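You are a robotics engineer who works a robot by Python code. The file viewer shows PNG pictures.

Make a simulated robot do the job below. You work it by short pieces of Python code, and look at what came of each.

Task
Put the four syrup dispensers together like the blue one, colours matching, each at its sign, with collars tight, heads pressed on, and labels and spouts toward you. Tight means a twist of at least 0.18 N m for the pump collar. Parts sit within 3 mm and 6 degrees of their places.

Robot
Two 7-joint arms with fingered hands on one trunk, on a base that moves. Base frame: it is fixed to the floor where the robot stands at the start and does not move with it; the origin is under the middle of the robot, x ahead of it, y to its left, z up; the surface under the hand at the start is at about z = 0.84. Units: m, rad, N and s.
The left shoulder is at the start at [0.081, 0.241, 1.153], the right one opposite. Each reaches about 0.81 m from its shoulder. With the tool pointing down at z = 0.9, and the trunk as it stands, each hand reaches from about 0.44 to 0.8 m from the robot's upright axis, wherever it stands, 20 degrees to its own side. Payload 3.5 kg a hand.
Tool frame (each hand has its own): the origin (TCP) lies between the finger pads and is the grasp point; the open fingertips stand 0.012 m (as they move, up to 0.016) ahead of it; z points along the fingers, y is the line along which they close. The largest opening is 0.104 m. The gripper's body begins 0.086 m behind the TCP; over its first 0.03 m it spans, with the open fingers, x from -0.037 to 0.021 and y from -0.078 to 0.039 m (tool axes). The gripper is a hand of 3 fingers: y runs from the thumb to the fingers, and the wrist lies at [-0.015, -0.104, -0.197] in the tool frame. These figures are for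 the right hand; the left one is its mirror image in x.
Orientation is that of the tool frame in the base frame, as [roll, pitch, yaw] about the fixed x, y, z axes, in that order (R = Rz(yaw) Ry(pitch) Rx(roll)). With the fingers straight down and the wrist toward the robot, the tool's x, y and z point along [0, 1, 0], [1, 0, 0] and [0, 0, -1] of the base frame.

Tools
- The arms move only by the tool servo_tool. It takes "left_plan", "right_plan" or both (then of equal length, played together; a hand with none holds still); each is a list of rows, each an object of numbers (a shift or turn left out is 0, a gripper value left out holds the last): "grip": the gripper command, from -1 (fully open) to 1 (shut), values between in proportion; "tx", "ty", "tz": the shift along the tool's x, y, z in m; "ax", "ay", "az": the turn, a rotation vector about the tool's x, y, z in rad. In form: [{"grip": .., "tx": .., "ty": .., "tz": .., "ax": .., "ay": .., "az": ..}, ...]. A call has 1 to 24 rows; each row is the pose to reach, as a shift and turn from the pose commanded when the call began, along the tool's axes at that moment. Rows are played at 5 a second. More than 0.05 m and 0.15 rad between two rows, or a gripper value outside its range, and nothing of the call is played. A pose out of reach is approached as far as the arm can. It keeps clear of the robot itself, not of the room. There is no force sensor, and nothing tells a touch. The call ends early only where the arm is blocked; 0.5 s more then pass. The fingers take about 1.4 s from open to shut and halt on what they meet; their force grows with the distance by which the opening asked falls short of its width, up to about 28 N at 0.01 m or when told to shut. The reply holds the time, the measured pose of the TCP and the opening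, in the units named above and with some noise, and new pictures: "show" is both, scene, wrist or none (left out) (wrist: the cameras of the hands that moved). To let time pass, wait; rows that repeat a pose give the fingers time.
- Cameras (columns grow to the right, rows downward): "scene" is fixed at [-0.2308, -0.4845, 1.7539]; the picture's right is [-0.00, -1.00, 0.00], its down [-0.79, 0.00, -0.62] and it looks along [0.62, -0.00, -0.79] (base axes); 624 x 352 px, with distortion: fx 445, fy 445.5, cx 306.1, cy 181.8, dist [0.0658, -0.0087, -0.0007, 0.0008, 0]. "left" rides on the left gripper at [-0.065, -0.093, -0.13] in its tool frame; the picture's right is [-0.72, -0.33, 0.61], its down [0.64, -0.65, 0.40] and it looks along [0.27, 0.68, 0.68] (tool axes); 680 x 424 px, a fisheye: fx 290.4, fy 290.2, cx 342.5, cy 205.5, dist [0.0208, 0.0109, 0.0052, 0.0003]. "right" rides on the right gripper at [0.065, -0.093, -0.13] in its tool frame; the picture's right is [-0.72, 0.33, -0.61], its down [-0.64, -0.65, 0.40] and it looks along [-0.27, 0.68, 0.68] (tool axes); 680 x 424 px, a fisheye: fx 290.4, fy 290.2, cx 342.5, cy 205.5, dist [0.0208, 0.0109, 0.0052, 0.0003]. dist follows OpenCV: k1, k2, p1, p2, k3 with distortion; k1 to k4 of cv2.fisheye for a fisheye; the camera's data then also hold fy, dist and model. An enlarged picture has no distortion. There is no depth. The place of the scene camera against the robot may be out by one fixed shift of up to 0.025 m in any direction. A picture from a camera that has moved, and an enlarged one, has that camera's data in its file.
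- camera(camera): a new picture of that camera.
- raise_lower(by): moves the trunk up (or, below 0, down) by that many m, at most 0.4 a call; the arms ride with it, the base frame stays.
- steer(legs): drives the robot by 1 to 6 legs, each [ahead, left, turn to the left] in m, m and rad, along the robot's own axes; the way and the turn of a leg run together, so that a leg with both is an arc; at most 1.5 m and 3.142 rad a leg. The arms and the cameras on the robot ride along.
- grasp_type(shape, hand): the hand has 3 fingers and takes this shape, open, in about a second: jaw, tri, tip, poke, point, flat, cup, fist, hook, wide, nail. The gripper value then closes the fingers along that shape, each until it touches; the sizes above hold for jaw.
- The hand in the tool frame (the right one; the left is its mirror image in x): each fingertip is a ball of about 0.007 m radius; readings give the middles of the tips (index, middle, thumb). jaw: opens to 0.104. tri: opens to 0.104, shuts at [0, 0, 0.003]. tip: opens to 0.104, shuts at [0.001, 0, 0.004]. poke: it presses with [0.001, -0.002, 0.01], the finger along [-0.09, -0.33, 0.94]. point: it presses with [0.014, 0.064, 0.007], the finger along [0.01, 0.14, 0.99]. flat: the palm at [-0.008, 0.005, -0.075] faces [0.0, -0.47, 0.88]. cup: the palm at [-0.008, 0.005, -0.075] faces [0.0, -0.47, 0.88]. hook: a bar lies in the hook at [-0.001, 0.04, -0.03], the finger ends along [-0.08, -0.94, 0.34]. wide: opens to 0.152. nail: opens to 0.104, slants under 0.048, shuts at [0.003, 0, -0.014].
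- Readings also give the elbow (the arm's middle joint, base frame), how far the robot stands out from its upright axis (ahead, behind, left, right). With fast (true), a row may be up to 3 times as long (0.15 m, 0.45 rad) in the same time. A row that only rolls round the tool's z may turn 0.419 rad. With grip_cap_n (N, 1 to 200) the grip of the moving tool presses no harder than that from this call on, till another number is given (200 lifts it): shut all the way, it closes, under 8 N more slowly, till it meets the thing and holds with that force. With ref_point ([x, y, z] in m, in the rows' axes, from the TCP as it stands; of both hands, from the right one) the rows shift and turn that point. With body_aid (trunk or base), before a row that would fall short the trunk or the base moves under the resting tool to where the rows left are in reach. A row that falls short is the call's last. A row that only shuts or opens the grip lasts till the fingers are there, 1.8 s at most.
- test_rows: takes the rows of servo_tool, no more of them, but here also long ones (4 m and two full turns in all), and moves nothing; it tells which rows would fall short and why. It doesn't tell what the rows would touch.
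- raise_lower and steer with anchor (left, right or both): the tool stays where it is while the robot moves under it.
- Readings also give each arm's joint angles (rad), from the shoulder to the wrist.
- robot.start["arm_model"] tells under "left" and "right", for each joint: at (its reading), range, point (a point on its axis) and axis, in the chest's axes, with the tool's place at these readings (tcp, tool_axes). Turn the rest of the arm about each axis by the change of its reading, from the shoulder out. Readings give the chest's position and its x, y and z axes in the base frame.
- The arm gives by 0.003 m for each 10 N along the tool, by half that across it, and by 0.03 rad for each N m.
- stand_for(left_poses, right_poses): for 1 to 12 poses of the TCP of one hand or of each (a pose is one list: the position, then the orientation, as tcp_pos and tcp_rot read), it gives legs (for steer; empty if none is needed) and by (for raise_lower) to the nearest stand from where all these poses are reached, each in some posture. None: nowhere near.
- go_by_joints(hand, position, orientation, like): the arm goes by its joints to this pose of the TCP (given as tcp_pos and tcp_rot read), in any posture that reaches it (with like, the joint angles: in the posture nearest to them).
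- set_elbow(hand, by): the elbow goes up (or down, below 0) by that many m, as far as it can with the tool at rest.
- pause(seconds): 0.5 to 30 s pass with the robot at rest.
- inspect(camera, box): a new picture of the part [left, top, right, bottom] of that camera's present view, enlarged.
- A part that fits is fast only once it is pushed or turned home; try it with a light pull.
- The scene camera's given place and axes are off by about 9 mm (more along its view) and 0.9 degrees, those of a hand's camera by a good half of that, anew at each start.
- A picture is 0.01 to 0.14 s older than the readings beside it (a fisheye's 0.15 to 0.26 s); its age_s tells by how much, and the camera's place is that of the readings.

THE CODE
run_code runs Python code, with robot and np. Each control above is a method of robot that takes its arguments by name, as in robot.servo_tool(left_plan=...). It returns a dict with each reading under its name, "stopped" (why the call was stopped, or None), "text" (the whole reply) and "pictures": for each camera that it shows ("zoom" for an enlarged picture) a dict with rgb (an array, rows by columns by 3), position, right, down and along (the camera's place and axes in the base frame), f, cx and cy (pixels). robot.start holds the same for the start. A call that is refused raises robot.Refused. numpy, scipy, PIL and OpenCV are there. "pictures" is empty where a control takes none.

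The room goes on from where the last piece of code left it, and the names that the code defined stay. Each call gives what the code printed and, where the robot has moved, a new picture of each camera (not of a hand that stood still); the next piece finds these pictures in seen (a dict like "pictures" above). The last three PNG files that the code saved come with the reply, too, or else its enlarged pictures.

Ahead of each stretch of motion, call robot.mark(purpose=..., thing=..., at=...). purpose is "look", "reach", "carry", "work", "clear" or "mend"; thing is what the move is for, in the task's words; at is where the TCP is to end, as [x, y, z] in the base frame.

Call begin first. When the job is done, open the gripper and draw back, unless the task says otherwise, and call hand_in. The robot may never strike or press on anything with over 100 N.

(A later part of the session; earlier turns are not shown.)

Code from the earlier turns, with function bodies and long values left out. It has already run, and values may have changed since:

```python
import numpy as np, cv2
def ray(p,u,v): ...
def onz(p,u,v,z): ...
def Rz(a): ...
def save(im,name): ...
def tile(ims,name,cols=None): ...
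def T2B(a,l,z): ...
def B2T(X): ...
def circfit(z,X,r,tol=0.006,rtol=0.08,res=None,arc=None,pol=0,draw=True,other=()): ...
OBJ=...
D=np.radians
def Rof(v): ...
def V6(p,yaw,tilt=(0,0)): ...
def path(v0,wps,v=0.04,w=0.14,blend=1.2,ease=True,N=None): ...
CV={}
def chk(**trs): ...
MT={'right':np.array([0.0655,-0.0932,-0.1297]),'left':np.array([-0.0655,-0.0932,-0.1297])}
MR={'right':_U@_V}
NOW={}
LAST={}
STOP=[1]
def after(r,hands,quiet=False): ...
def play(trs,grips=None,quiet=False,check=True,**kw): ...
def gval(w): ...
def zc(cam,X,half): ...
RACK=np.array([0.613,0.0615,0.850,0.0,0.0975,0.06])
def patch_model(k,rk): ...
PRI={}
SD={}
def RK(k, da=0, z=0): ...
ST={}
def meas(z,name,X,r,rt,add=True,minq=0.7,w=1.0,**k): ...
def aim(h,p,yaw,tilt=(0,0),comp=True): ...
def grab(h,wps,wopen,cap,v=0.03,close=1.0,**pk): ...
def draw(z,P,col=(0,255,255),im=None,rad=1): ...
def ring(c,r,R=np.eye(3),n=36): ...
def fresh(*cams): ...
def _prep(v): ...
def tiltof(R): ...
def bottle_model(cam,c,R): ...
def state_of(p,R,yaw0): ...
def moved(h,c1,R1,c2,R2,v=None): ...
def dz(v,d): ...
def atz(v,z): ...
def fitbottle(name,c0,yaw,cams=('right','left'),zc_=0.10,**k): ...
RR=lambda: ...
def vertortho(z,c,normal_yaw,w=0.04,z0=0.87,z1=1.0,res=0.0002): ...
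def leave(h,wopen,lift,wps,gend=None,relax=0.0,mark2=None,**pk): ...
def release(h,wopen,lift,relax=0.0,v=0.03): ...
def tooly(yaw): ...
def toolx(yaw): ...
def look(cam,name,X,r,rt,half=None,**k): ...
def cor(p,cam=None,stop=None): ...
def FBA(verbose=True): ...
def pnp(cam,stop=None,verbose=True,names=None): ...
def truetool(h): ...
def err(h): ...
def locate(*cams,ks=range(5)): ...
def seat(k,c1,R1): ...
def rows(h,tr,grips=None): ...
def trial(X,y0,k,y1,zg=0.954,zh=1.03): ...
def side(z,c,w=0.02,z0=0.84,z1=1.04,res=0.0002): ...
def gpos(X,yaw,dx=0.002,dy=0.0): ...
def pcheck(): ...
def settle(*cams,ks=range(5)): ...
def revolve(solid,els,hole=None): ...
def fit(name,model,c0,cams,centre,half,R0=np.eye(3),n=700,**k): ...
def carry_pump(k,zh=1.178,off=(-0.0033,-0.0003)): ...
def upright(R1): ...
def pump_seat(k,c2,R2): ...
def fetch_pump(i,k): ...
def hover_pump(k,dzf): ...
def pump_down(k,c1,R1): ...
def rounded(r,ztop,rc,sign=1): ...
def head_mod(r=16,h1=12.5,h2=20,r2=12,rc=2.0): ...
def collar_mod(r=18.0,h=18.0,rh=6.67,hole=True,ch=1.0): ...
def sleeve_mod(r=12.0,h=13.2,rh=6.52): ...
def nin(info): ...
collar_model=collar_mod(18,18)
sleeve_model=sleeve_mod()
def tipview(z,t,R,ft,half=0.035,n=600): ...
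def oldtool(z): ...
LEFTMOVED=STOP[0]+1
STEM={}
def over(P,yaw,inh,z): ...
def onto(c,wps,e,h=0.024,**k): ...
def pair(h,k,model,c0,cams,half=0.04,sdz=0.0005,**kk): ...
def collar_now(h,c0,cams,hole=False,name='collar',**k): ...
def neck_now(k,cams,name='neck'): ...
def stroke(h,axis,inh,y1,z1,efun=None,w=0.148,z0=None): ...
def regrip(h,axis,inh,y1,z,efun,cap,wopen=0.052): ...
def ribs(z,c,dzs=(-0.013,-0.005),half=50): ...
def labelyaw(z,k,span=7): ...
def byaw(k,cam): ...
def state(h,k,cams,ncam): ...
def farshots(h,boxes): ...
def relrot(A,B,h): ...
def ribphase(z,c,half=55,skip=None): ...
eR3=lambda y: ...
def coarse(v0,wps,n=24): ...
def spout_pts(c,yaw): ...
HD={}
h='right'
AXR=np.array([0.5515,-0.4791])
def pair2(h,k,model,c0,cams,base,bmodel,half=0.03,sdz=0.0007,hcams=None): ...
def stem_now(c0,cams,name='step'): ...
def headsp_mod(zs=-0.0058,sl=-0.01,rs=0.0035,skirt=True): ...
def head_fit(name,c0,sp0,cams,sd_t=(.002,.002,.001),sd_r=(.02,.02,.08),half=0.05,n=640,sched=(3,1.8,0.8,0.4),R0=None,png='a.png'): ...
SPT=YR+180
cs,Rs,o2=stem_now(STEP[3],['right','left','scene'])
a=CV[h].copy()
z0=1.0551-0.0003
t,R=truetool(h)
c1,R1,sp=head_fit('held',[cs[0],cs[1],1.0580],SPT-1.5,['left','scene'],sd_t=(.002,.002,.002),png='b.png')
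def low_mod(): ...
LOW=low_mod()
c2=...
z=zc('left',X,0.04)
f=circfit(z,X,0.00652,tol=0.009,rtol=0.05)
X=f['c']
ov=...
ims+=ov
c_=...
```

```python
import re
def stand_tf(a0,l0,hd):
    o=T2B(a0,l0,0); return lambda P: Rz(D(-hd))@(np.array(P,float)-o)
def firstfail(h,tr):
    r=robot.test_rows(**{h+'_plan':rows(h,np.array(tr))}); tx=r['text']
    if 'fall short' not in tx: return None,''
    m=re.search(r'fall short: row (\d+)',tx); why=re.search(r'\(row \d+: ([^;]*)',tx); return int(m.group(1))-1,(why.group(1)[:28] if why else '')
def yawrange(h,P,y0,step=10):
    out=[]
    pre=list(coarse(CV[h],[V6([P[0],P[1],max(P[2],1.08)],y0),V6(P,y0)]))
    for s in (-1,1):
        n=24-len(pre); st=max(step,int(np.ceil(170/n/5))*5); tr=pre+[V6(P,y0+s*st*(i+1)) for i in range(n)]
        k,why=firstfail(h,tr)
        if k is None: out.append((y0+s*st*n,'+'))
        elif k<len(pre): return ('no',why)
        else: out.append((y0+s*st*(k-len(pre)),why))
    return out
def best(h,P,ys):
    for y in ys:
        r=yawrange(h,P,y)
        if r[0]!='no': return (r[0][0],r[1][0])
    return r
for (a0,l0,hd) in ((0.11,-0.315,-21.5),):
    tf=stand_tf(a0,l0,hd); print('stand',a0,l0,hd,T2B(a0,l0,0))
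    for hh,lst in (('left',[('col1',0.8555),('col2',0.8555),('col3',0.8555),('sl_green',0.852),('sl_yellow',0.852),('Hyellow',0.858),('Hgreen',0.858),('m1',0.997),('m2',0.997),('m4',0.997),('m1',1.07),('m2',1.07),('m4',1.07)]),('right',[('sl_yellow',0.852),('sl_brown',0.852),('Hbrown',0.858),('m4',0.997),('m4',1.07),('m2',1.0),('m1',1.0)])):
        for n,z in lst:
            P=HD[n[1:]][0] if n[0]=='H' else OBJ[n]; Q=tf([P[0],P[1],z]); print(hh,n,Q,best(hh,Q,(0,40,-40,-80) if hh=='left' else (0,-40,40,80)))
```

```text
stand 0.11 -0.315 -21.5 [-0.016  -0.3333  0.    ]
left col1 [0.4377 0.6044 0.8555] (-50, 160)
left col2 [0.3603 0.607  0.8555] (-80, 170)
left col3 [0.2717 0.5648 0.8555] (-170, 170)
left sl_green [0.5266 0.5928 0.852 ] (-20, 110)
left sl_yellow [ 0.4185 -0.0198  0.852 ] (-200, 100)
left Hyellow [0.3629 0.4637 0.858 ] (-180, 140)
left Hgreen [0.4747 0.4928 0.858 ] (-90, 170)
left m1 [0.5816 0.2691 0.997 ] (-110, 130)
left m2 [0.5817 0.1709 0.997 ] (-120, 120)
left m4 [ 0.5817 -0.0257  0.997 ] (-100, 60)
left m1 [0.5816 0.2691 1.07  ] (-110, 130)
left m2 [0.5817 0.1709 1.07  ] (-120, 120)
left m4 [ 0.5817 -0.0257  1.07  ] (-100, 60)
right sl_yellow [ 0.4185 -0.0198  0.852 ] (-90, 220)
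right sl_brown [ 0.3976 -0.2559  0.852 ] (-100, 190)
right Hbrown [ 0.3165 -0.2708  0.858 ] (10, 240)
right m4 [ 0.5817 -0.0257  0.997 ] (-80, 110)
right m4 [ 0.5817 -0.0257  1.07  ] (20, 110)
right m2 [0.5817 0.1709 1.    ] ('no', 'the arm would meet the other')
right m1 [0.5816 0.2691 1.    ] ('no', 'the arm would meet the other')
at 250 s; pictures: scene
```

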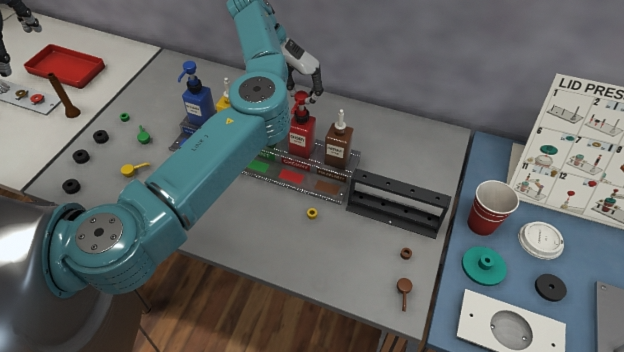

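```python
for (a0,l0,hd) in ((0.10,-0.32,-21.5),(0.10,-0.35,-21.5)):
    tf=stand_tf(a0,l0,hd); print('stand',a0,l0,hd,T2B(a0,l0,0))
    for hh,lst in (('left',[('col1',0.8555),('sl_green',0.852),('Hgreen',0.858),('m1',0.997),('m2',0.997),('m4',0.997),('m4',1.07)]),('right',[('sl_brown',0.852),('Hbrown',0.858),('m4',1.04)])):
        for n,z in lst:
            P=HD[n[1:]][0] if n[0]=='H' else OBJ[n]; Q=tf([P[0],P[1],z]); print(hh,n,Q,best(hh,Q,(0,40,-40,-80) if hh=='left' else (60,0,-40,40,80)))
def campose(h,v):
    R=Rof(v); p=dict(NOW[h]); Rm=R@MR[h]; p.update(position=v[:3]+R@MT[h],right=Rm[:,0],down=Rm[:,1],along=Rm[:,2]); return p
tf=stand_tf(0.10,-0.32,-21.5); im=NOW['right']['rgb'].copy()
for v,col in ((V6([0.42,-0.30,1.12],30),(255,255,0)),(V6([0.46,-0.34,1.12],45),(0,255,255)),(V6([0.42,-0.30,1.12],10),(0,255,0))):
    p=campose('right',v); print(chk(right=coarse(CV['right'],[atz(CV['right'],1.09),v])))
    for k in range(5):
        im=draw(p,tf(RK(k,0,1.02)),col,im,4); im=draw(p,tf(patch_model(k,RACK).mean(0)),col,im,2)
save(im,'a.png')
```

```text
stand 0.1 -0.32 -21.5 [-0.0272 -0.3342  0.    ]
left col1 [0.4477 0.6094 0.8555] (-40, 150)
left sl_green [0.5367 0.5977 0.852 ] (-20, 110)
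left Hgreen [0.4847 0.4977 0.858 ] (-80, 160)
left m1 [0.5917 0.2741 0.997 ] (-100, 130)
left m2 [0.5918 0.1758 0.997 ] (-110, 110)
left m4 [ 0.5917 -0.0208  0.997 ] (-100, 60)
left m4 [ 0.5917 -0.0208  1.07  ] (-100, 60)
right sl_brown [ 0.4077 -0.251   0.852 ] (-100, 230)
right Hbrown [ 0.3265 -0.2659  0.858 ] (0, 230)
right m4 [ 0.5917 -0.0208  1.04  ] (0, 100)
stand 0.1 -0.35 -21.5 [-0.0384 -0.362   0.    ]
left col1 [0.448  0.6394 0.8555] (-30, 140)
left sl_green [0.537  0.6277 0.852 ] (-10, 100)
left Hgreen [0.485  0.5277 0.858 ] (-70, 150)
left m1 [0.5919 0.3041 0.997 ] (-100, 130)
left m2 [0.592  0.2058 0.997 ] (-110, 120)
left m4 [0.592  0.0092 0.997 ] (-100, 70)
left m4 [0.592  0.0092 1.07  ] (-100, 70)
right sl_brown [ 0.4079 -0.221   0.852 ] (-100, 230)
right Hbrown [ 0.3268 -0.2359  0.858 ] (0, 230)
right m4 [0.592  0.0092 1.04  ] (20, 100)
(True, 'every row is in reach')
(True, 'every row is in reach')
(True, 'every row is in reach')
at 250 s; pictures: scene, a.png
```

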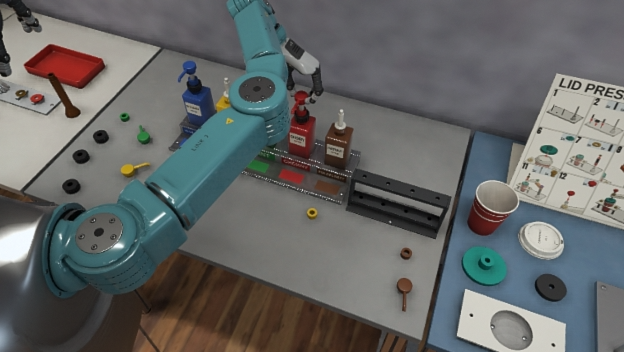

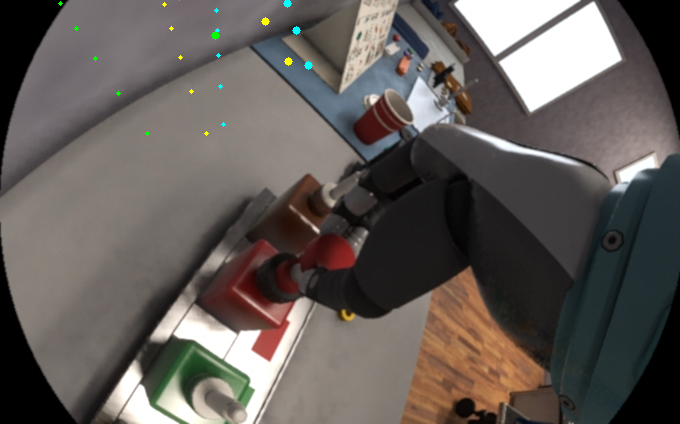

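```python
tf=stand_tf(0.105,-0.325,-21.5); im=NOW['right']['rgb'].copy()
for v,col in ((V6([0.42,-0.31,1.12],65),(255,255,0)),(V6([0.44,-0.32,1.14],75),(0,255,255)),(V6([0.42,-0.30,1.14],55),(0,255,0))):
    p=campose('right',v); print(chk(right=coarse(CV['right'],[atz(CV['right'],1.09),v])))
    for k in range(5):
        im=draw(p,tf(RK(k,0,1.02)),col,im,4); im=draw(p,tf(patch_model(k,RACK).mean(0)),col,im,2)
save(im,'a.png')
```

```text
(True, 'every row is in reach')
(True, 'every row is in reach')
(True, 'every row is in reach')
at 250 s; pictures: scene, a.png
```

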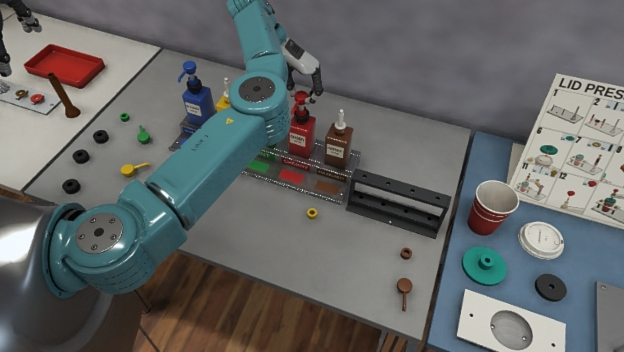

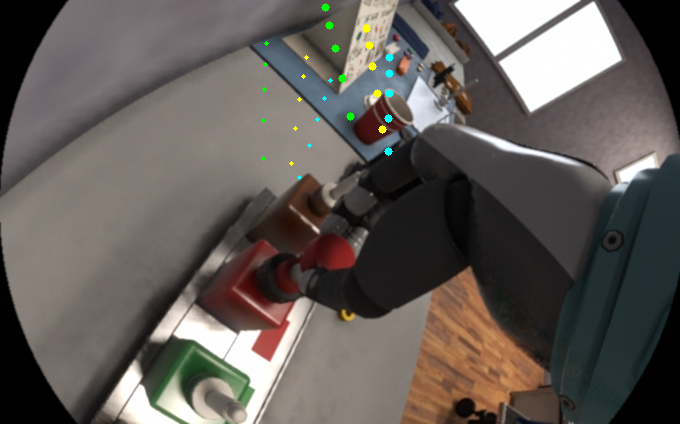

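```python
c=CV[h].copy(); d_=dz(c,-0.0028); d_[0]+=0.0006
park=V6([0.42,-0.31,1.125],59); up=atz(d_,1.10); up[4:]=0
robot.mark(purpose='clear',thing='red dispenser',at=[0.42,-0.31,1.125])
tr=np.vstack([d_,d_,d_,path(d_,[up,park],v=0.04,w=0.148,blend=0.8)]); g=[1,1]+[gval(0.056)]*(len(tr)-2)
print(len(tr),chk(right=tr)); print(np.round(np.c_[tr[:8,:3],np.degrees(tr[:8,3])],3))
play({h:tr[:3]},{h:g[:3]})
play({h:tr[3:]},{h:g[3:]})
settle('right','left','scene')
c1,R1,sp=head_fit('red',[cs[0],cs[1],1.0568],SPT-1.5,['right','left','scene'],sd_t=(.002,.002,.002),png='b.png')
c2,R2,ov=fit('low',LOW,[*AXR,1.002],['right','left','scene'],0.004,0.04,n=600,sd_t=(.002,.002,.002),sd_r=(.01,.01,1e-4),sched=(2.5,1.5,0.8,0.4)); tile(ov,'a.png'); print('head-collar',(c1-c2)*1e3)
for k in range(5): print(k,byaw(k,'left'),byaw(k,'scene'))
```

```text
26 (True, 'every row is in reach')
[[   0.555   -0.481    1.055 -110.378]
 [   0.555   -0.481    1.055 -110.378]
 [   0.555   -0.481    1.055 -110.378]
 [   0.555   -0.481    1.072 -110.365]
 [   0.552   -0.477    1.099 -105.869]
 [   0.545   -0.468    1.102  -97.626]
 [   0.538   -0.46     1.103  -89.383]
 [   0.532   -0.452    1.104  -81.139]]
right tcp [ 0.5545 -0.4798  1.0552] -cmd mm [-0.6  1.6  0.2] rot mrad [ 1.4 -3.1  7.2] yaw -110.4 open 0.0552 q [1.768, 0.716, -1.646, 0.963, 1.075, -1.958, 2.037] t 252.0
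right tcp [ 0.4188 -0.3093  1.1247] -cmd mm [-1.2  0.7 -0.3] rot mrad [-2.1 -4.5  1.4] yaw 59.0 open 0.0568 q [1.986, 1.389, -1.581, 1.957, 2.005, -1.23, -0.456] t 257.1
right settled: true-cmd [-1.2  0.8  0.4] [-2.3 -4.9 -0.4] pnp [ 0.3 -0.1 -0.1 -0.5  1.2 -0.1] 3
left settled: true-cmd [-1.1 -0.3  1.2] [ 1.3  0.2 -2. ] pnp [-0.6  0.3 -0.1  0.2 -0.9  1.8] 5
red [ 0.5535 -0.4785  1.0539] spout 157.5 tilt [8.6 2.7] inliers [(5, 94), (16, 92)] sd [ 0.2   0.19  0.27 17.4  17.18 10.49]
low [ 0.5511 -0.4787  1.0024] tilt [-3.4  1.7] inliers [(33, 90), (21, 90)] sd [0.09 0.1  0.14 5.19 6.05 0.1 ]
head-collar [ 2.3582  0.2221 51.4965]
0 [np.float64(0.1), np.float64(-0.0)] [np.float64(-6.7), np.float64(-0.1)]
1 [np.float64(-0.1), np.float64(-0.1)] [np.float64(-2.3), np.float64(-0.3)]
2 [np.float64(-0.5), np.float64(-0.4)] [np.float64(-0.4), np.float64(-0.4)]
3 [np.float64(-0.6), np.float64(-0.8)] [np.float64(-5.1), np.float64(-1.6)]
4 [np.float64(0.4), np.float64(2.4)] [np.float64(7.0), np.float64(7.0)]
at 258 s; pictures: scene, right, b.png, a.png
```

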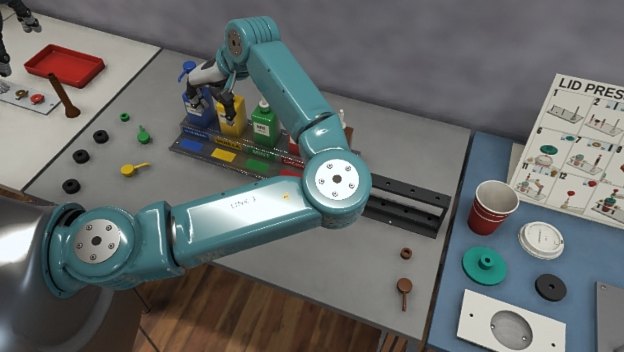

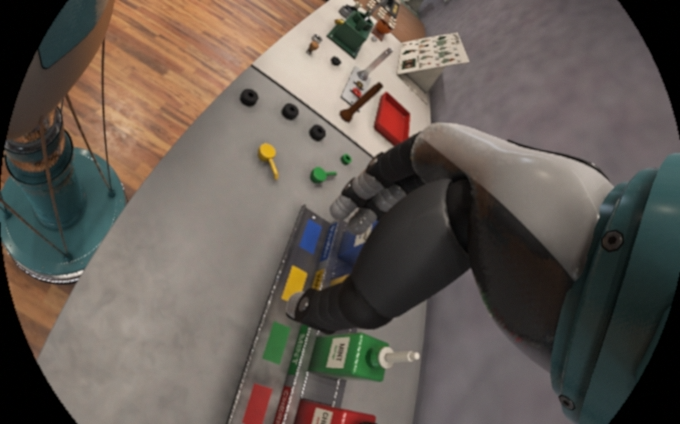

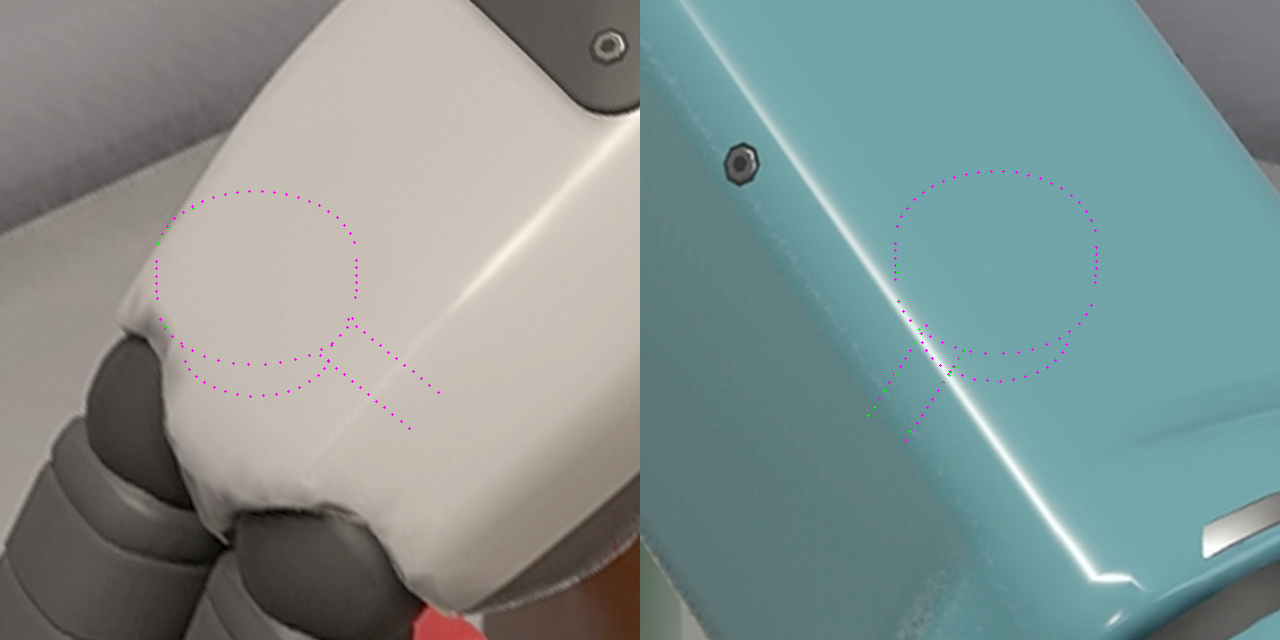

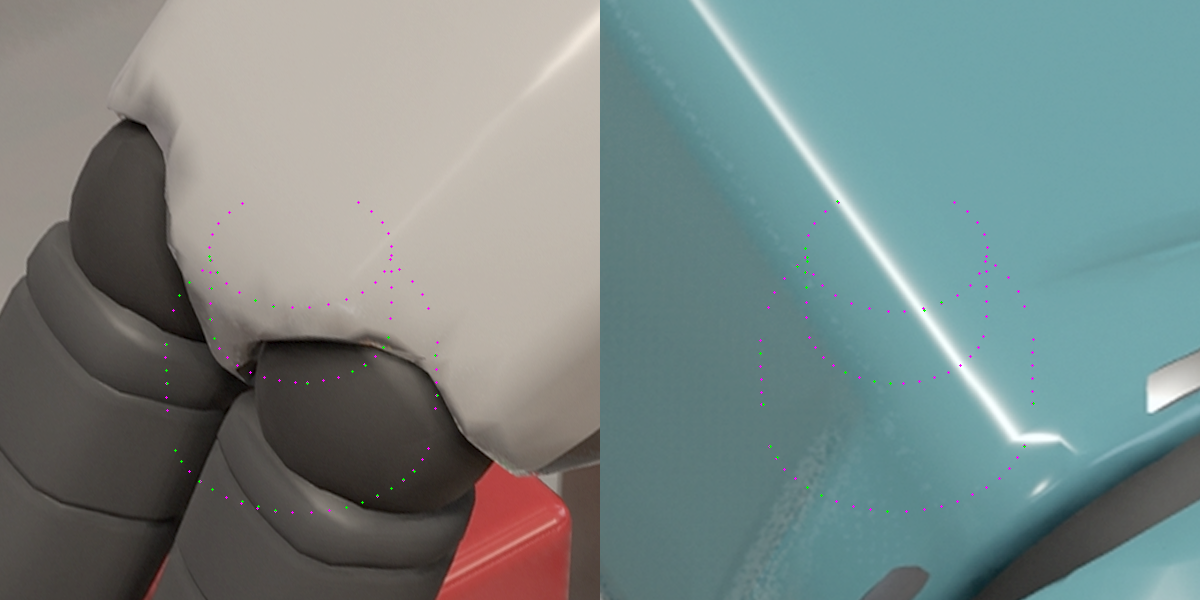

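```python
o=T2B(0.105,-0.325,0); x0,y0,h0=LAST['robot x, y, heading']; hd=D(-21.5)
d=Rz(-hd)@(o-[x0,y0,0]); legs=[[0.0,0.0,float(hd-h0)],[float(d[0]),float(d[1]),0.0]]; print(legs,o)
CV0={k:v.copy() for k,v in CV.items()}; B_0=np.array([x0,y0,h0]); CH0=(LAST['chest position'],LAST['chest axes'])
pl=o+Rz(hd)@np.array([0.411,-0.013,1.278])
robot.mark(purpose='reach',thing='pump collars: stand square in front of the rack',at=[float(x) for x in pl])
r=robot.steer(legs=legs); print(r['text'])
after(r,['left','right'],quiet=True)
```

```text
[[0.0, 0.0, -0.3762457891787809], [0.10206409201792044, -0.32293224080611094, 0.0]] [-0.0244 -0.3407  0.    ]
clock: 261.2
left_tcp_pos: [0.3564, -0.4992, 1.2776]
left_tcp_rot: [-3.141, 0.002, 1.205]
left_opening: 0.1039
left_shape: jaw
left_fingertips: [[-0.0059, 0.0574, 0.0036], [0.0106, 0.0588, 0.004], [0.0003, -0.0588, 0.0025]]
left_joint angles: [2.086, 0.126, -1.122, 1.709, 1.37, -2.007, 1.484]
left_elbow: [0.3803, -0.2245, 1.3553]
right_tcp_pos: [0.2616, -0.7785, 1.1244]
right_tcp_rot: [-3.14, 0.003, 2.234]
right_opening: 0.0568
right_shape: jaw
right_fingertips: [[0.0049, 0.035, 0.004], [-0.0113, 0.0361, 0.0041], [0.0004, -0.0365, 0.0029]]
right_joint angles: [1.988, 1.389, -1.581, 1.958, 2.005, -1.232, -0.452]
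right_elbow: [-0.0821, -0.8864, 1.2494]
trunk travel left (down, up): [-0.321, 0.433]
robot x, y, heading: [-0.0197, -0.3407, -0.364]
stands out: [0.486, 0.24, 0.312, 0.596]
chest position: [0.0171, -0.3554, 1.2268]
chest axes: [[0.9287, -0.3539, -0.111], [0.3561, 0.9344, 0.0006], [0.1035, -0.0401, 0.9938]]
at 261 s; pictures: scene, right, left
```

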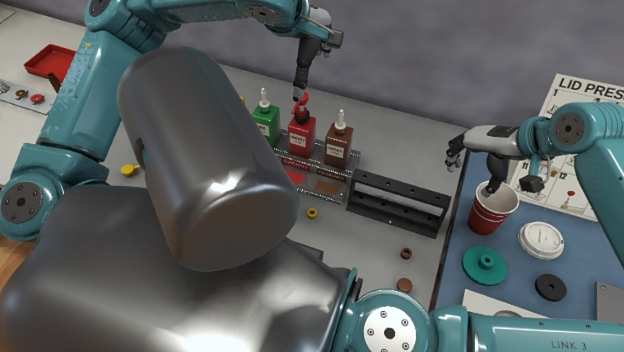

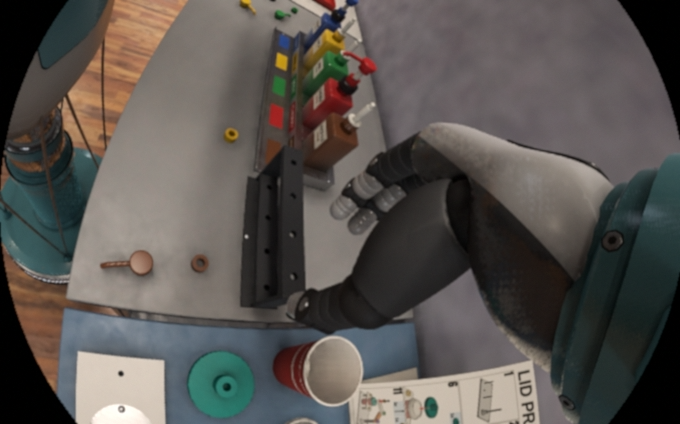

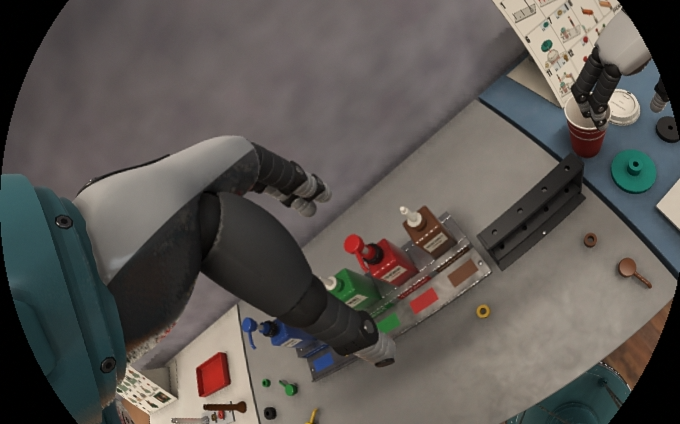

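```python
B_1=np.array(LAST['robot x, y, heading']); dth=B_1[2]-B_0[2]
for k in CV:
    v=CV0[k].copy(); v[:3]=Rz(dth)@(v[:3]-[*B_0[:2],0])+[*B_1[:2],0]; v[3]+=dth; CV[k]=v
print(CV,LEFTMOVED); 
settle('right','left','scene'); print(LAST['robot x, y, heading'],B2T([*LAST['robot x, y, heading'][:2],0]))
c1,R1,sp=head_fit('red',[cs[0],cs[1],1.0568],SPT-1.5,['right','left','scene'],sd_t=(.002,.002,.002),png='b.png')
c2,R2,ov=fit('low',LOW,[*AXR,1.002],['right','left','scene'],0.004,0.04,n=600,sd_t=(.002,.002,.002),sd_r=(.01,.01,1e-4),sched=(2.5,1.5,0.8,0.4)); tile(ov,'a.png'); print('head-collar',(c1-c2)*1e3)
for k in (2,3,4): print(k,byaw(k,'left'),byaw(k,'scene'),byaw(k,'right'))
```

```text
{'left': array([ 0.3615, -0.4976,  1.2777, -0.365 ,  0.    ,  0.    ]), 'right': array([ 0.2639, -0.7779,  1.125 ,  0.6647,  0.    ,  0.    ])} 67
right settled: true-cmd [-2.4 -0.9  0.3] [-0.9  0.8  0. ] pnp [-0.6  0.5 -0.3 -0.9 -1.4  2.4] 4
left settled: true-cmd [-4.4 -0.6  1. ] [-0.6  0.9 -0.8] pnp [ 0.3 -0.3 -0.7 -0.5  0.5  1.7] 3
[-0.0198, -0.3412, -0.364] [ 0.1095 -0.3238  0.    ]
red [ 0.5522 -0.4789  1.0563] spout 158.4 tilt [-9.8  6.4] inliers [(78, 96), (85, 92), (72, 92)] sd [0.07 0.04 0.05 3.56 2.53 1.97]
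low [ 0.5517 -0.4788  1.0009] tilt [-13.8   0.6] inliers [(60, 90), (58, 90), (57, 90)] sd [0.07 0.04 0.07 2.54 2.69 0.1 ]
head-collar [ 0.4813 -0.1177 55.4251]
2 [np.float64(-0.4), np.float64(-0.4)] [np.float64(-0.4), np.float64(-0.7)] [np.float64(-0.5), np.float64(-0.8)]
3 [np.float64(-0.7), np.float64(-0.9)] [np.float64(-0.6), np.float64(-1.0)] [np.float64(-0.9), np.float64(-1.0)]
4 [np.float64(0.5), np.float64(0.4)] [np.float64(0.4), np.float64(0.4)] [np.float64(0.3), np.float64(0.4)]
at 262 s; pictures: scene, b.png, a.png
```

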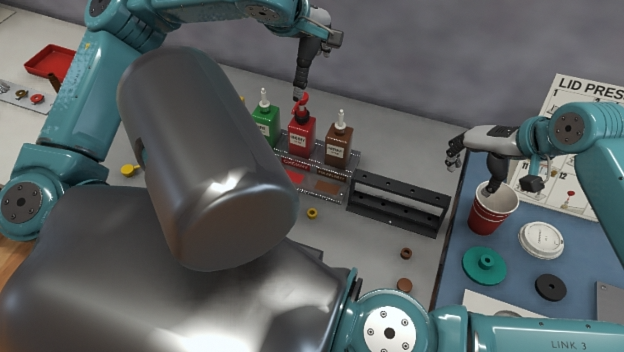

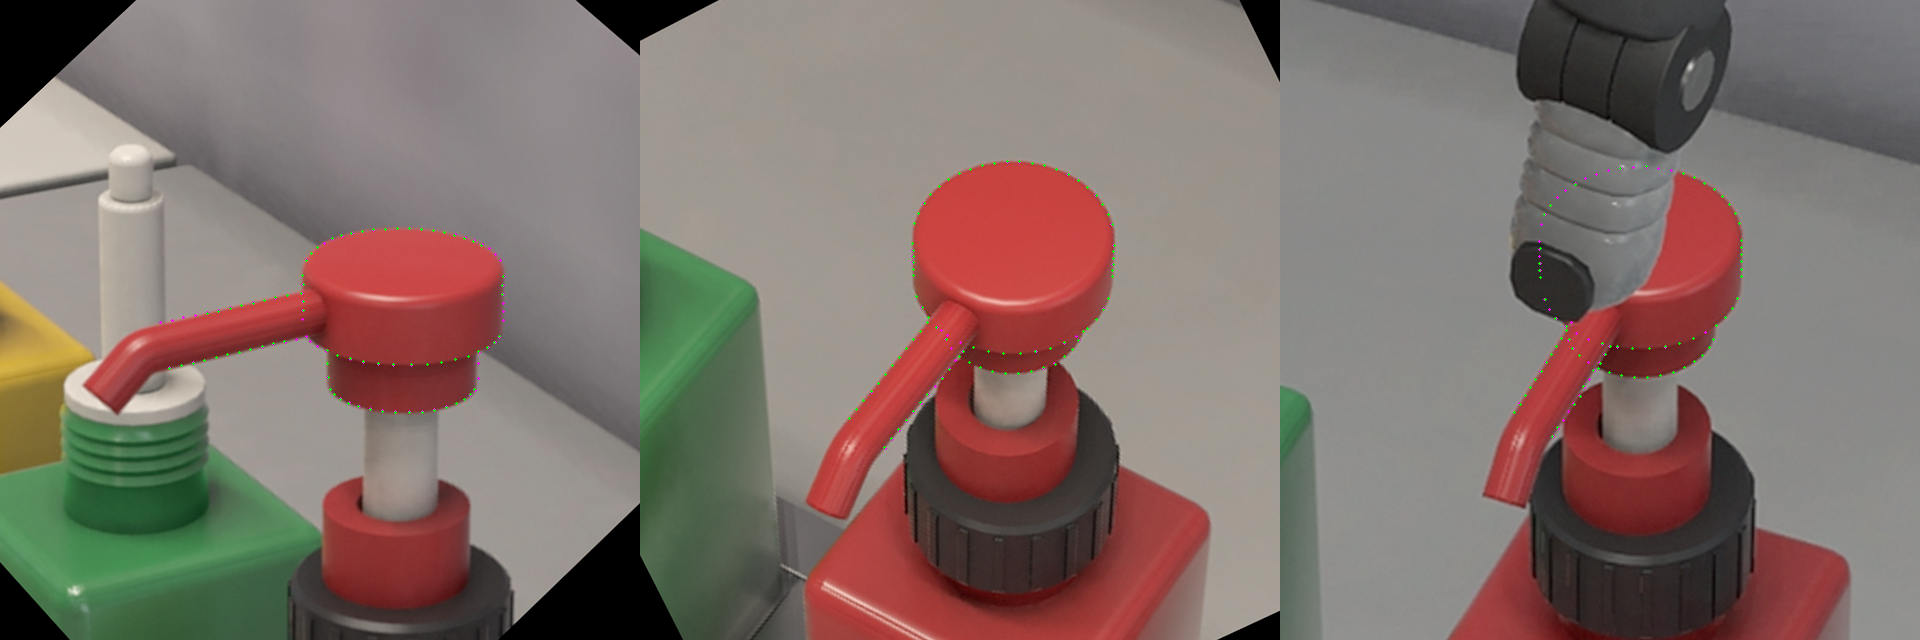

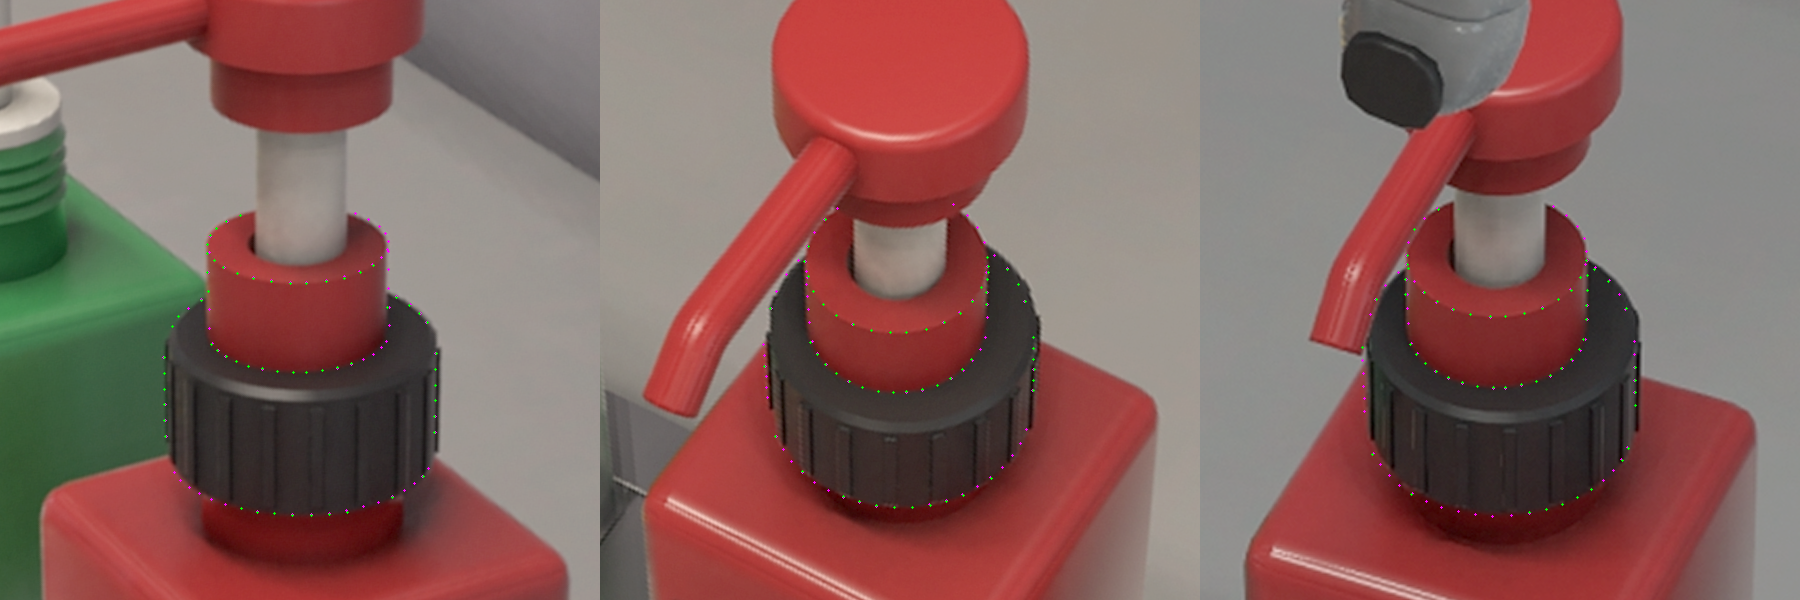

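```python
CV['left'][:3]+=[-0.0035,-0.0003,0]; CV['right'][:3]+=[-0.0014,-0.001,0]
L=cor(NOW['left'],'left'); Sx=cor(NOW['scene'],'scene')
base=onz(Sx,145/2,224/2,0.85); print('muddler base',base)
d=ray(Sx,102/2,150/2); o=Sx['position']; t=((base-o)[:2]@d[:2])/(d[:2]@d[:2]); print('top',o+t*d)
print(onz(L,240,406,0.85))
h='left'; X=OBJ['col3']; c=CV[h]
def gposh(h,X,yaw,dx,dy): return gpos(X,yaw,dx*(1 if h=='right' else -1),dy)
yk=36
hov=V6([*gposh(h,X,yk,0.002,0.001)[:2],0.882],yk)
wps=[V6([0.42,-0.15,1.15],12),V6([0.44,0.06,0.98],32),atz(hov,0.92),hov]
m=OBJ['m4']; e=V6([m[0],m[1],1.0485],38)
w2=[atz(hov,0.855),atz(hov,0.92),V6([0.46,-0.15,1.10],37),V6([0.48,-0.48,1.10],38),atz(e,1.09),atz(e,0.997),V6([m[0],m[1],0.997],-119)]
print(chk(left=coarse(c,wps+w2)),len(coarse(c,wps+w2)))
```

```text
muddler base [0.7053 0.1723 0.85  ]
top [0.7054 0.1721 0.9797]
[0.7149 0.1751 0.85  ]
(False, 'left hand would fall short: row 3, 4, 5, 6, 7, 8, 9 (row 3: joint 4 at its end (1 is at the shoulder); short by 0.021 m and 0.035 rad; another posture of the arm reaches the last pose') 21
at 262 s; pictures: scene
```

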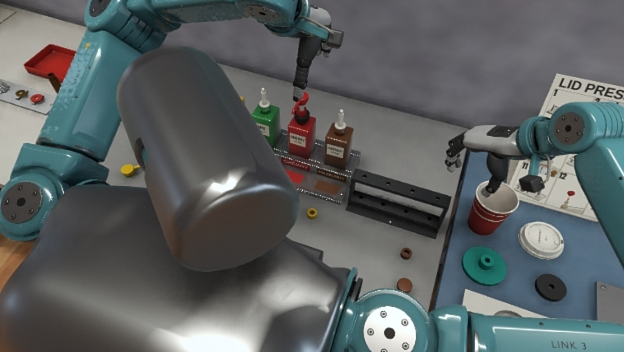

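```python
for via in ((0.52,-0.25,1.17,-5),(0.55,-0.25,1.17,-5),(0.5,-0.28,1.17,-20)):
    wps=[V6(via[:3],via[3]),V6([0.50,0.02,1.0],22),atz(hov,0.92),hov]
    w2=[atz(hov,0.855),atz(hov,0.92),V6([0.53,-0.08,1.08],37),V6([0.56,-0.3,1.115],38),atz(e,1.10),atz(e,0.997),V6([m[0],m[1],0.997],-119)]
    print(chk(left=coarse(c,wps+w2)),len(coarse(c,wps+w2)))
```

```text
(True, 'every row is in reach') 21
(True, 'every row is in reach') 21
(True, 'every row is in reach') 20
at 262 s; pictures: scene
```

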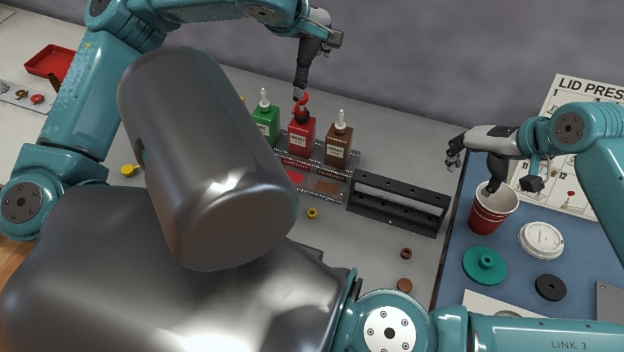

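```python
wps=[V6([0.50,-0.28,1.18],-12),V6([0.50,0.0,1.02],22),atz(hov,0.925),hov]
tr=path(c,wps,v=0.046,w=0.147,blend=1.8); print(len(tr),chk(left=tr))
robot.mark(purpose='reach',thing='pump collar for the brown dispenser',at=[float(X[0]),float(X[1]),0.8555])
play({h:tr},{h:list(np.linspace(-1,gval(0.058),len(tr)))})
settle('left','right','scene')
c1,R1,ov=fit('col3',collar_model,X,['left'],-0.008,0.034,n=600,sd_t=(.004,.004,.0002),sd_r=(1e-4,1e-4,1e-4),sched=(3.5,2.5,1.5,0.8,0.4)); tile(ov,'a.png')
t,R=truetool(h); print(R.T@(c1-t),c1-X)
```

```text
19 (True, 'every row is in reach')
left tcp [0.4427 0.0924 0.8836] -cmd mm [-3.1  0.7  1.6] rot mrad [ 1.1  2.2 -3.4] yaw 36.0 open 0.0568 q [1.758, 1.983, -2.175, 2.154, 0.515, -1.047, 1.58] t 266.0
left settled: true-cmd [-3.1  0.5  2. ] [ 1.2  2.4 -4.1] pnp [0. 0. 0. 0. 0. 0.] 0
right settled: true-cmd [-1.1  0.1  0.3] [-1.   0.7 -0.1] pnp [-0.6  0.5 -0.2 -1.  -1.3  2.3] 4
col3 [0.4436 0.0943 0.8581] tilt [0. 0.] inliers [(64, 74)] sd [0.05 0.11 0.15 0.1  0.1  0.1 ]
[0.0012 0.002  0.026 ] [-0.0002  0.0017  0.0001]
at 266 s; pictures: scene, left, a.png
```

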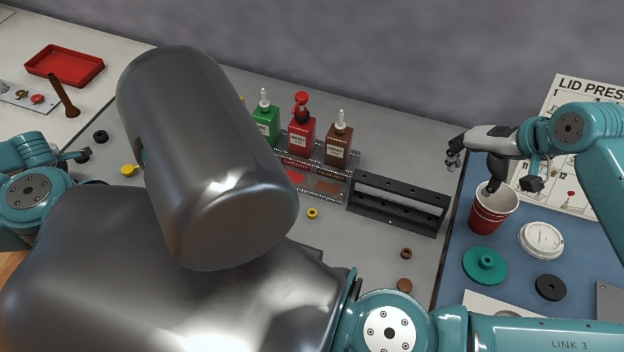

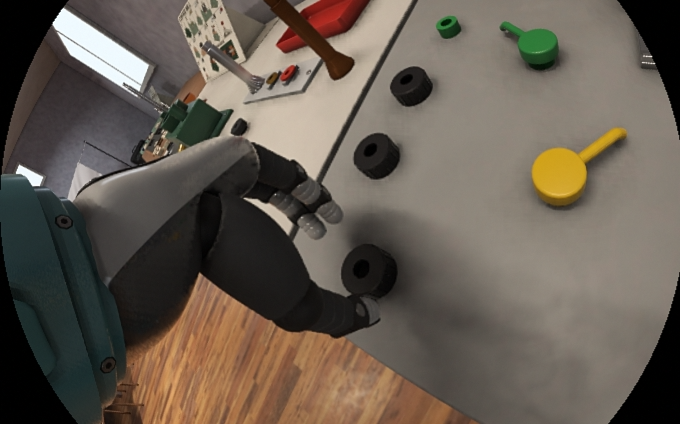

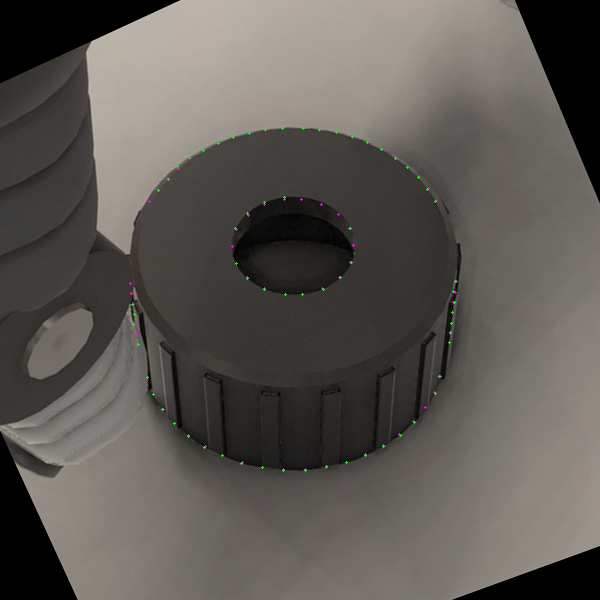

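```python
Xg=np.array([0.4436,0.0940,0.858])
g=aim(h,[*gposh(h,Xg,yk,0.0024,0.0008)[:2],0.8552],yk); g[4:]=0
grab(h,[g],0.054,15)
settle('left')
c1,R1,ov=fit('col3',collar_model,Xg,['left'],-0.008,0.034,n=600,sd_t=(.003,.003,.0004),sd_r=(.01,.01,1e-4),sched=(2.5,1.5,0.8,0.4)); tile(ov,'a.png')
t,R=truetool(h); inh=R.T@(c1-t); print(inh,c1-Xg,LAST['left_fingertips'],LAST['left_opening'])
```

```text
left tcp [0.4468 0.0931 0.8558] -cmd mm [-2.   1.1  2.6] rot mrad [0.4 4.2 0.6] yaw 36.2 open 0.0274 q [1.717, 1.895, -2.257, 2.084, 0.435, -0.983, 1.723] t 268.9
left settled: true-cmd [-2.   1.1  2.5] [0.4 4.2 0.7] pnp [0. 0. 0. 0. 0. 0.] 0
col3 [0.4443 0.0946 0.8582] tilt [ 4. -2.] inliers [(42, 74)] sd [0.12 0.21 0.28 8.57 7.78 0.1 ]
[ 0.0026 -0.0011 -0.0025] [0.0007 0.0006 0.0002] [[-0.0067, 0.0199, 0.0031], [0.0114, 0.0202, 0.0027], [-0.0004, -0.0232, 0.0031]] 0.0297
at 269 s; pictures: scene, left, a.png
```

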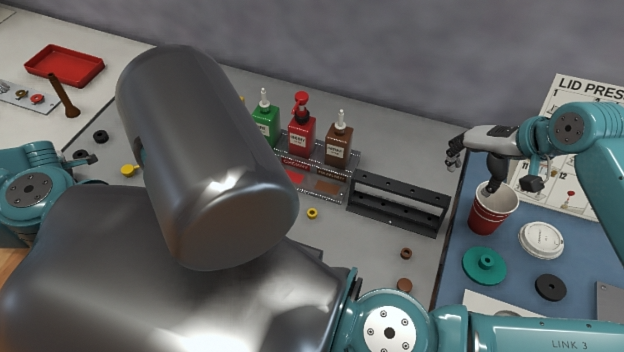

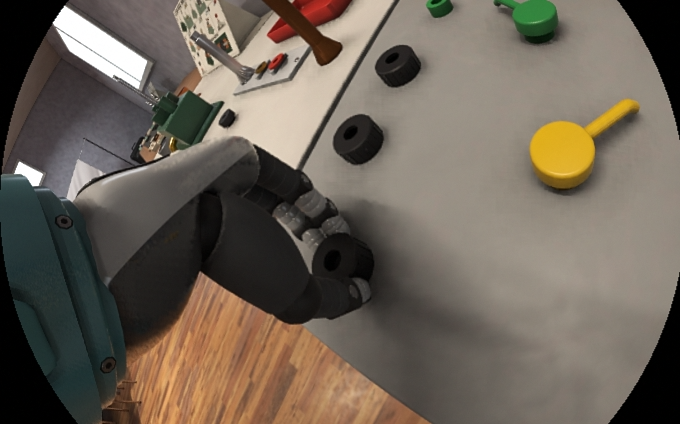

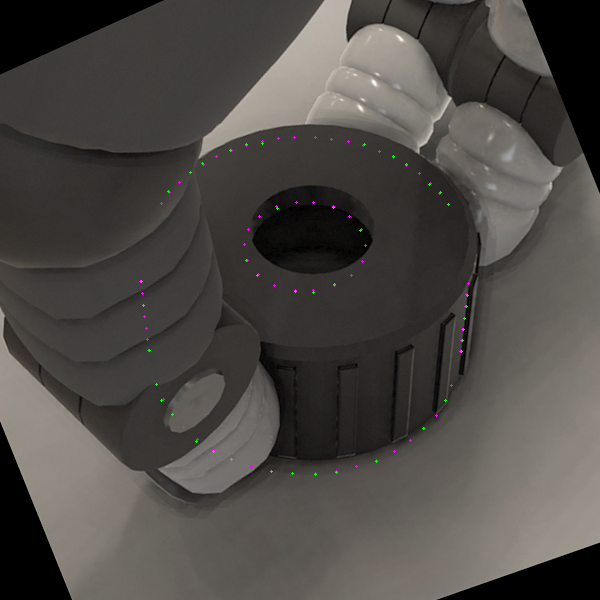

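```python
ims=[]
print([k for k in ST if k[0] in ('col1','col2','col3','sl_green')])
for n,r_,rt,zt in (('col1',0.00667,'col_in',0.858),('col2',0.00667,'col_in',0.858),('col3',0.00667,'col_in',0.858),('sl_green',0.00652,'sl_in',0.853)):
    PRI[n]=(zt,0.0002); X_=np.array([*OBJ[n][:2],zt])
    for key in [k for k in ST if k[0]==n and not(n=='col3' and k[2]==STOP[0])]:
        meas(cor(ST[key]),n,X_,r_,rt,tol=0.003,rtol=0.04,minq=0.55)
    if n!='col3': look('left',n,X_,r_,rt,tol=0.004,rtol=0.04,minq=0.55)
tile(ims,'a.png',6)
FBA()
for n in ('col1','col2','col3','sl_green'): print(n,OBJ[n],SD[n])
```

```text
[('col1', 'left', 128), ('col1', 'scene', 128), ('col2', 'left', 128), ('col2', 'scene', 128), ('col3', 'left', 128), ('col3', 'scene', 128), ('sl_green', 'left', 128), ('sl_green', 'scene', 128), ('col3', 'left', 135), ('col3', 'left', 137)]
col1 left 128 [0.6125 0.0686 0.858 ] r 6.75 q 0.70
col1 scene 128 [0.6124 0.0685 0.858 ] r 6.64 q 0.86
col1 left 137 [0.6152 0.0706 0.858 ] r 6.78 q 1.00
col2 left 128 [0.5414 0.0992 0.858 ] r 6.72 q 0.73
col2 scene 128 [0.5412 0.099  0.858 ] r 6.66 q 0.88
col2 left 137 [0.5434 0.1015 0.858 ] r 6.79 q 1.00
col3 left 128 [0.4439 0.0928 0.858 ] r 6.72 q 0.62
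col3 scene 128 [0.4438 0.0926 0.858 ] r 6.66 q 0.88
col3 left 135 [0.4437 0.0945 0.858 ] r 6.80 q 0.88
sl_green left 128 [0.6911 0.0253 0.853 ] r 6.42 q 0.83
sl_green scene 128 [0.6907 0.025  0.853 ] r 6.42 q 0.89
sl_green left 137 [0.6942 0.0268 0.853 ] r 6.54 q 0.97
left [ 3.3 -0.1 -3.4 -6.1  2.9 -4.4] sd [0.4 0.4 0.3 0.6 0.5 0.6]
right [ 4.5  4.2  4.1 -9.3 -6.  -8.6] sd [0.2 0.2 0.2 0.5 0.5 0.5]
scene [ 9.8  1.9  7.9 -9.3 -4.  -5.6] sd [0.8 0.8 0.7 0.7 0.8 0.5]
rack [0.6121 0.0554 0.846  0.0138 0.098  0.0599] sd [0.3 0.2 0.1] rms mm [0.07 0.08] view corr max [ 1.1  1.   1.4 10.9  6.7 13.1] rad {'col_in': 6.7, 'flange': 13.14, 'neck': 10.03, 'sl_in': 6.49, 'sl_out': 11.95}
col1 [0.612  0.0685 0.858 ] [0.0005 0.0004 0.0002]
col2 [0.5409 0.099  0.8581] [0.0005 0.0004 0.0002]
col3 [0.4434 0.0924 0.858 ] [0.0004 0.0004 0.0002]
sl_green [0.6906 0.0253 0.8529] [0.0005 0.0004 0.0002]
at 269 s; pictures: a.png
```

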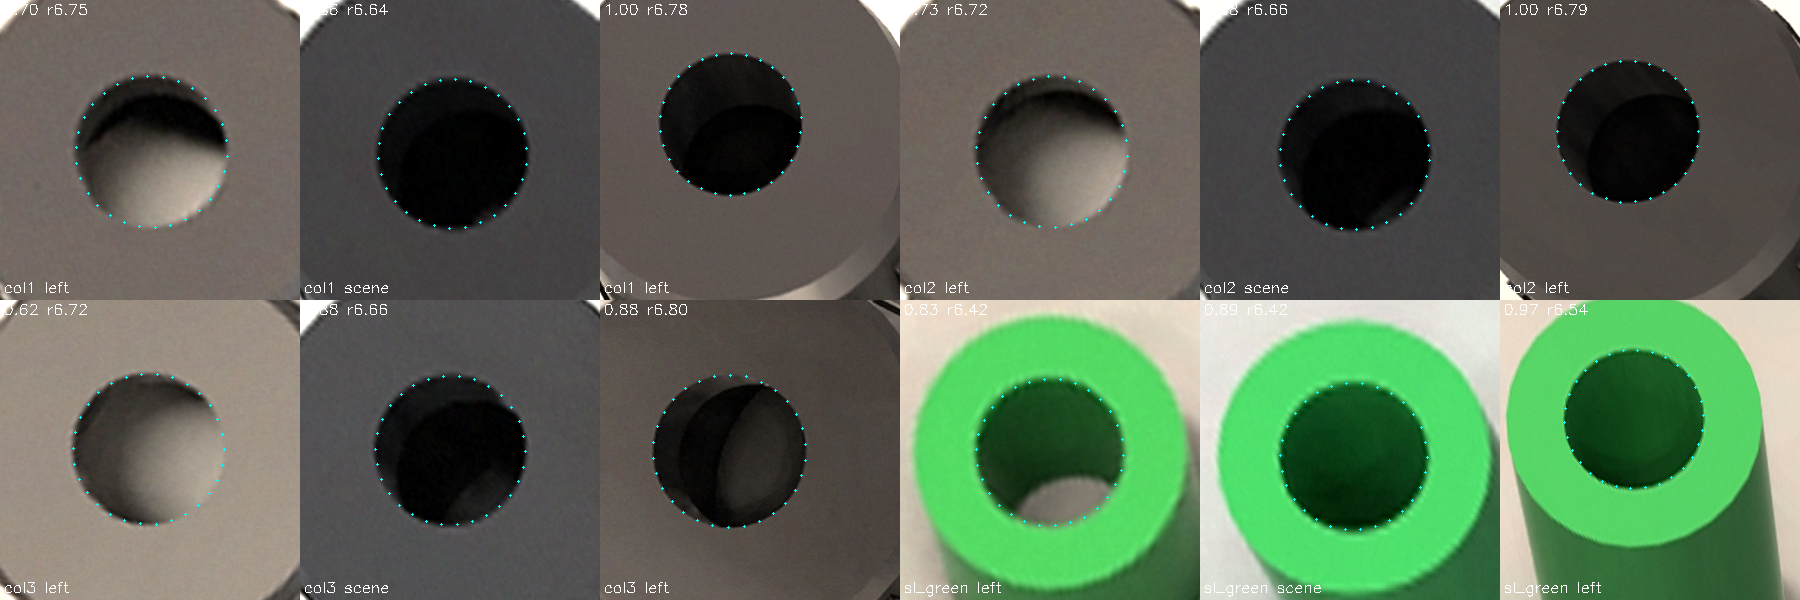

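```python
z=cor(ST['col3','left',STOP[0]]); t,R=truetool(h)
ims=[]; f=meas(z,'held',[*(t+R@inh)[:2],0.858],0.00667,'col_in',add=False,tol=0.004,rtol=0.04)
c1,R1,ov=fit('col3',collar_model,f['c'],['left'],-0.008,0.034,n=600,sd_t=(.001,.001,.0008),sd_r=(.01,.01,1e-4),sched=(1.2,0.8,0.4)); tile(ov,'c.png')
inh=R.T@(c1-t); print(inh, err(h))
def tipcentre(h):
    T=np.array(LAST[h+'_fingertips'])[:,:2]; A=2*(T[1:]-T[0]); b=(T[1:]**2).sum(1)-(T[0]**2).sum(); c=np.linalg.solve(A,b); return c,np.linalg.norm(T[0]-c)
print(tipcentre(h))
INHL=np.array([0.0027,-0.0003,-0.003])
c=CV[h].copy(); k=4; m=STEM[k][0]; e=over(m,38,INHL,1.0485); e[:2]-=[-0.001,0]
wps=[dz(c,0.05),V6([0.52,-0.06,1.075],37),V6([0.545,-0.3,1.11],38),V6([0.50,-0.5,1.10],38)]
tr=onto(c,wps,e,h=0.034,v=0.046,blend=1.4); print(len(tr),chk(left=tr)); print(np.round(np.c_[tr[:,:3],np.degrees(tr[:,3])],3))
```

```text
held left 137 [0.4446 0.0945 0.858 ] r 6.72 q 0.88
col3 [0.4445 0.0942 0.8581] tilt [-9.8  1.4] inliers [(57, 74)] sd [0.11 0.23 0.28 6.81 6.17 0.1 ]
[ 0.0027 -0.0001 -0.0033] (array([-0.0025,  0.0001,  0.0016]), array([-0.0013,  0.0046,  0.0005]))
(array([ 0.0027, -0.0007]), np.float64(0.022674929623346322))
23 (True, 'every row is in reach')
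[[ 0.449  0.091  0.873 36.239]
 [ 0.455  0.078  0.907 36.302]
 [ 0.465  0.056  0.943 36.414]
 [ 0.478  0.029  0.975 36.552]
 [ 0.491  0.001  1.006 36.692]
 [ 0.504 -0.027  1.037 36.833]
 [ 0.515 -0.06   1.063 36.991]
 [ 0.524 -0.1    1.079 37.165]
 [ 0.529 -0.143  1.087 37.344]
 [ 0.533 -0.186  1.093 37.523]
 [ 0.538 -0.229  1.1   37.703]
 [ 0.54  -0.272  1.105 37.862]
 [ 0.539 -0.316  1.107 37.962]
 [ 0.532 -0.359  1.107 38.   ]
 [ 0.522 -0.401  1.105 38.   ]
 [ 0.513 -0.444  1.103 38.   ]
 [ 0.508 -0.487  1.099 38.   ]
 [ 0.509 -0.53   1.092 38.   ]
 [ 0.515 -0.56   1.086 38.   ]
 [ 0.519 -0.572  1.082 38.   ]
 [ 0.519 -0.572  1.07  38.   ]
 [ 0.519 -0.572  1.057 38.   ]
 [ 0.519 -0.572  1.048 38.   ]]
at 269 s; pictures: scene, c.png
```

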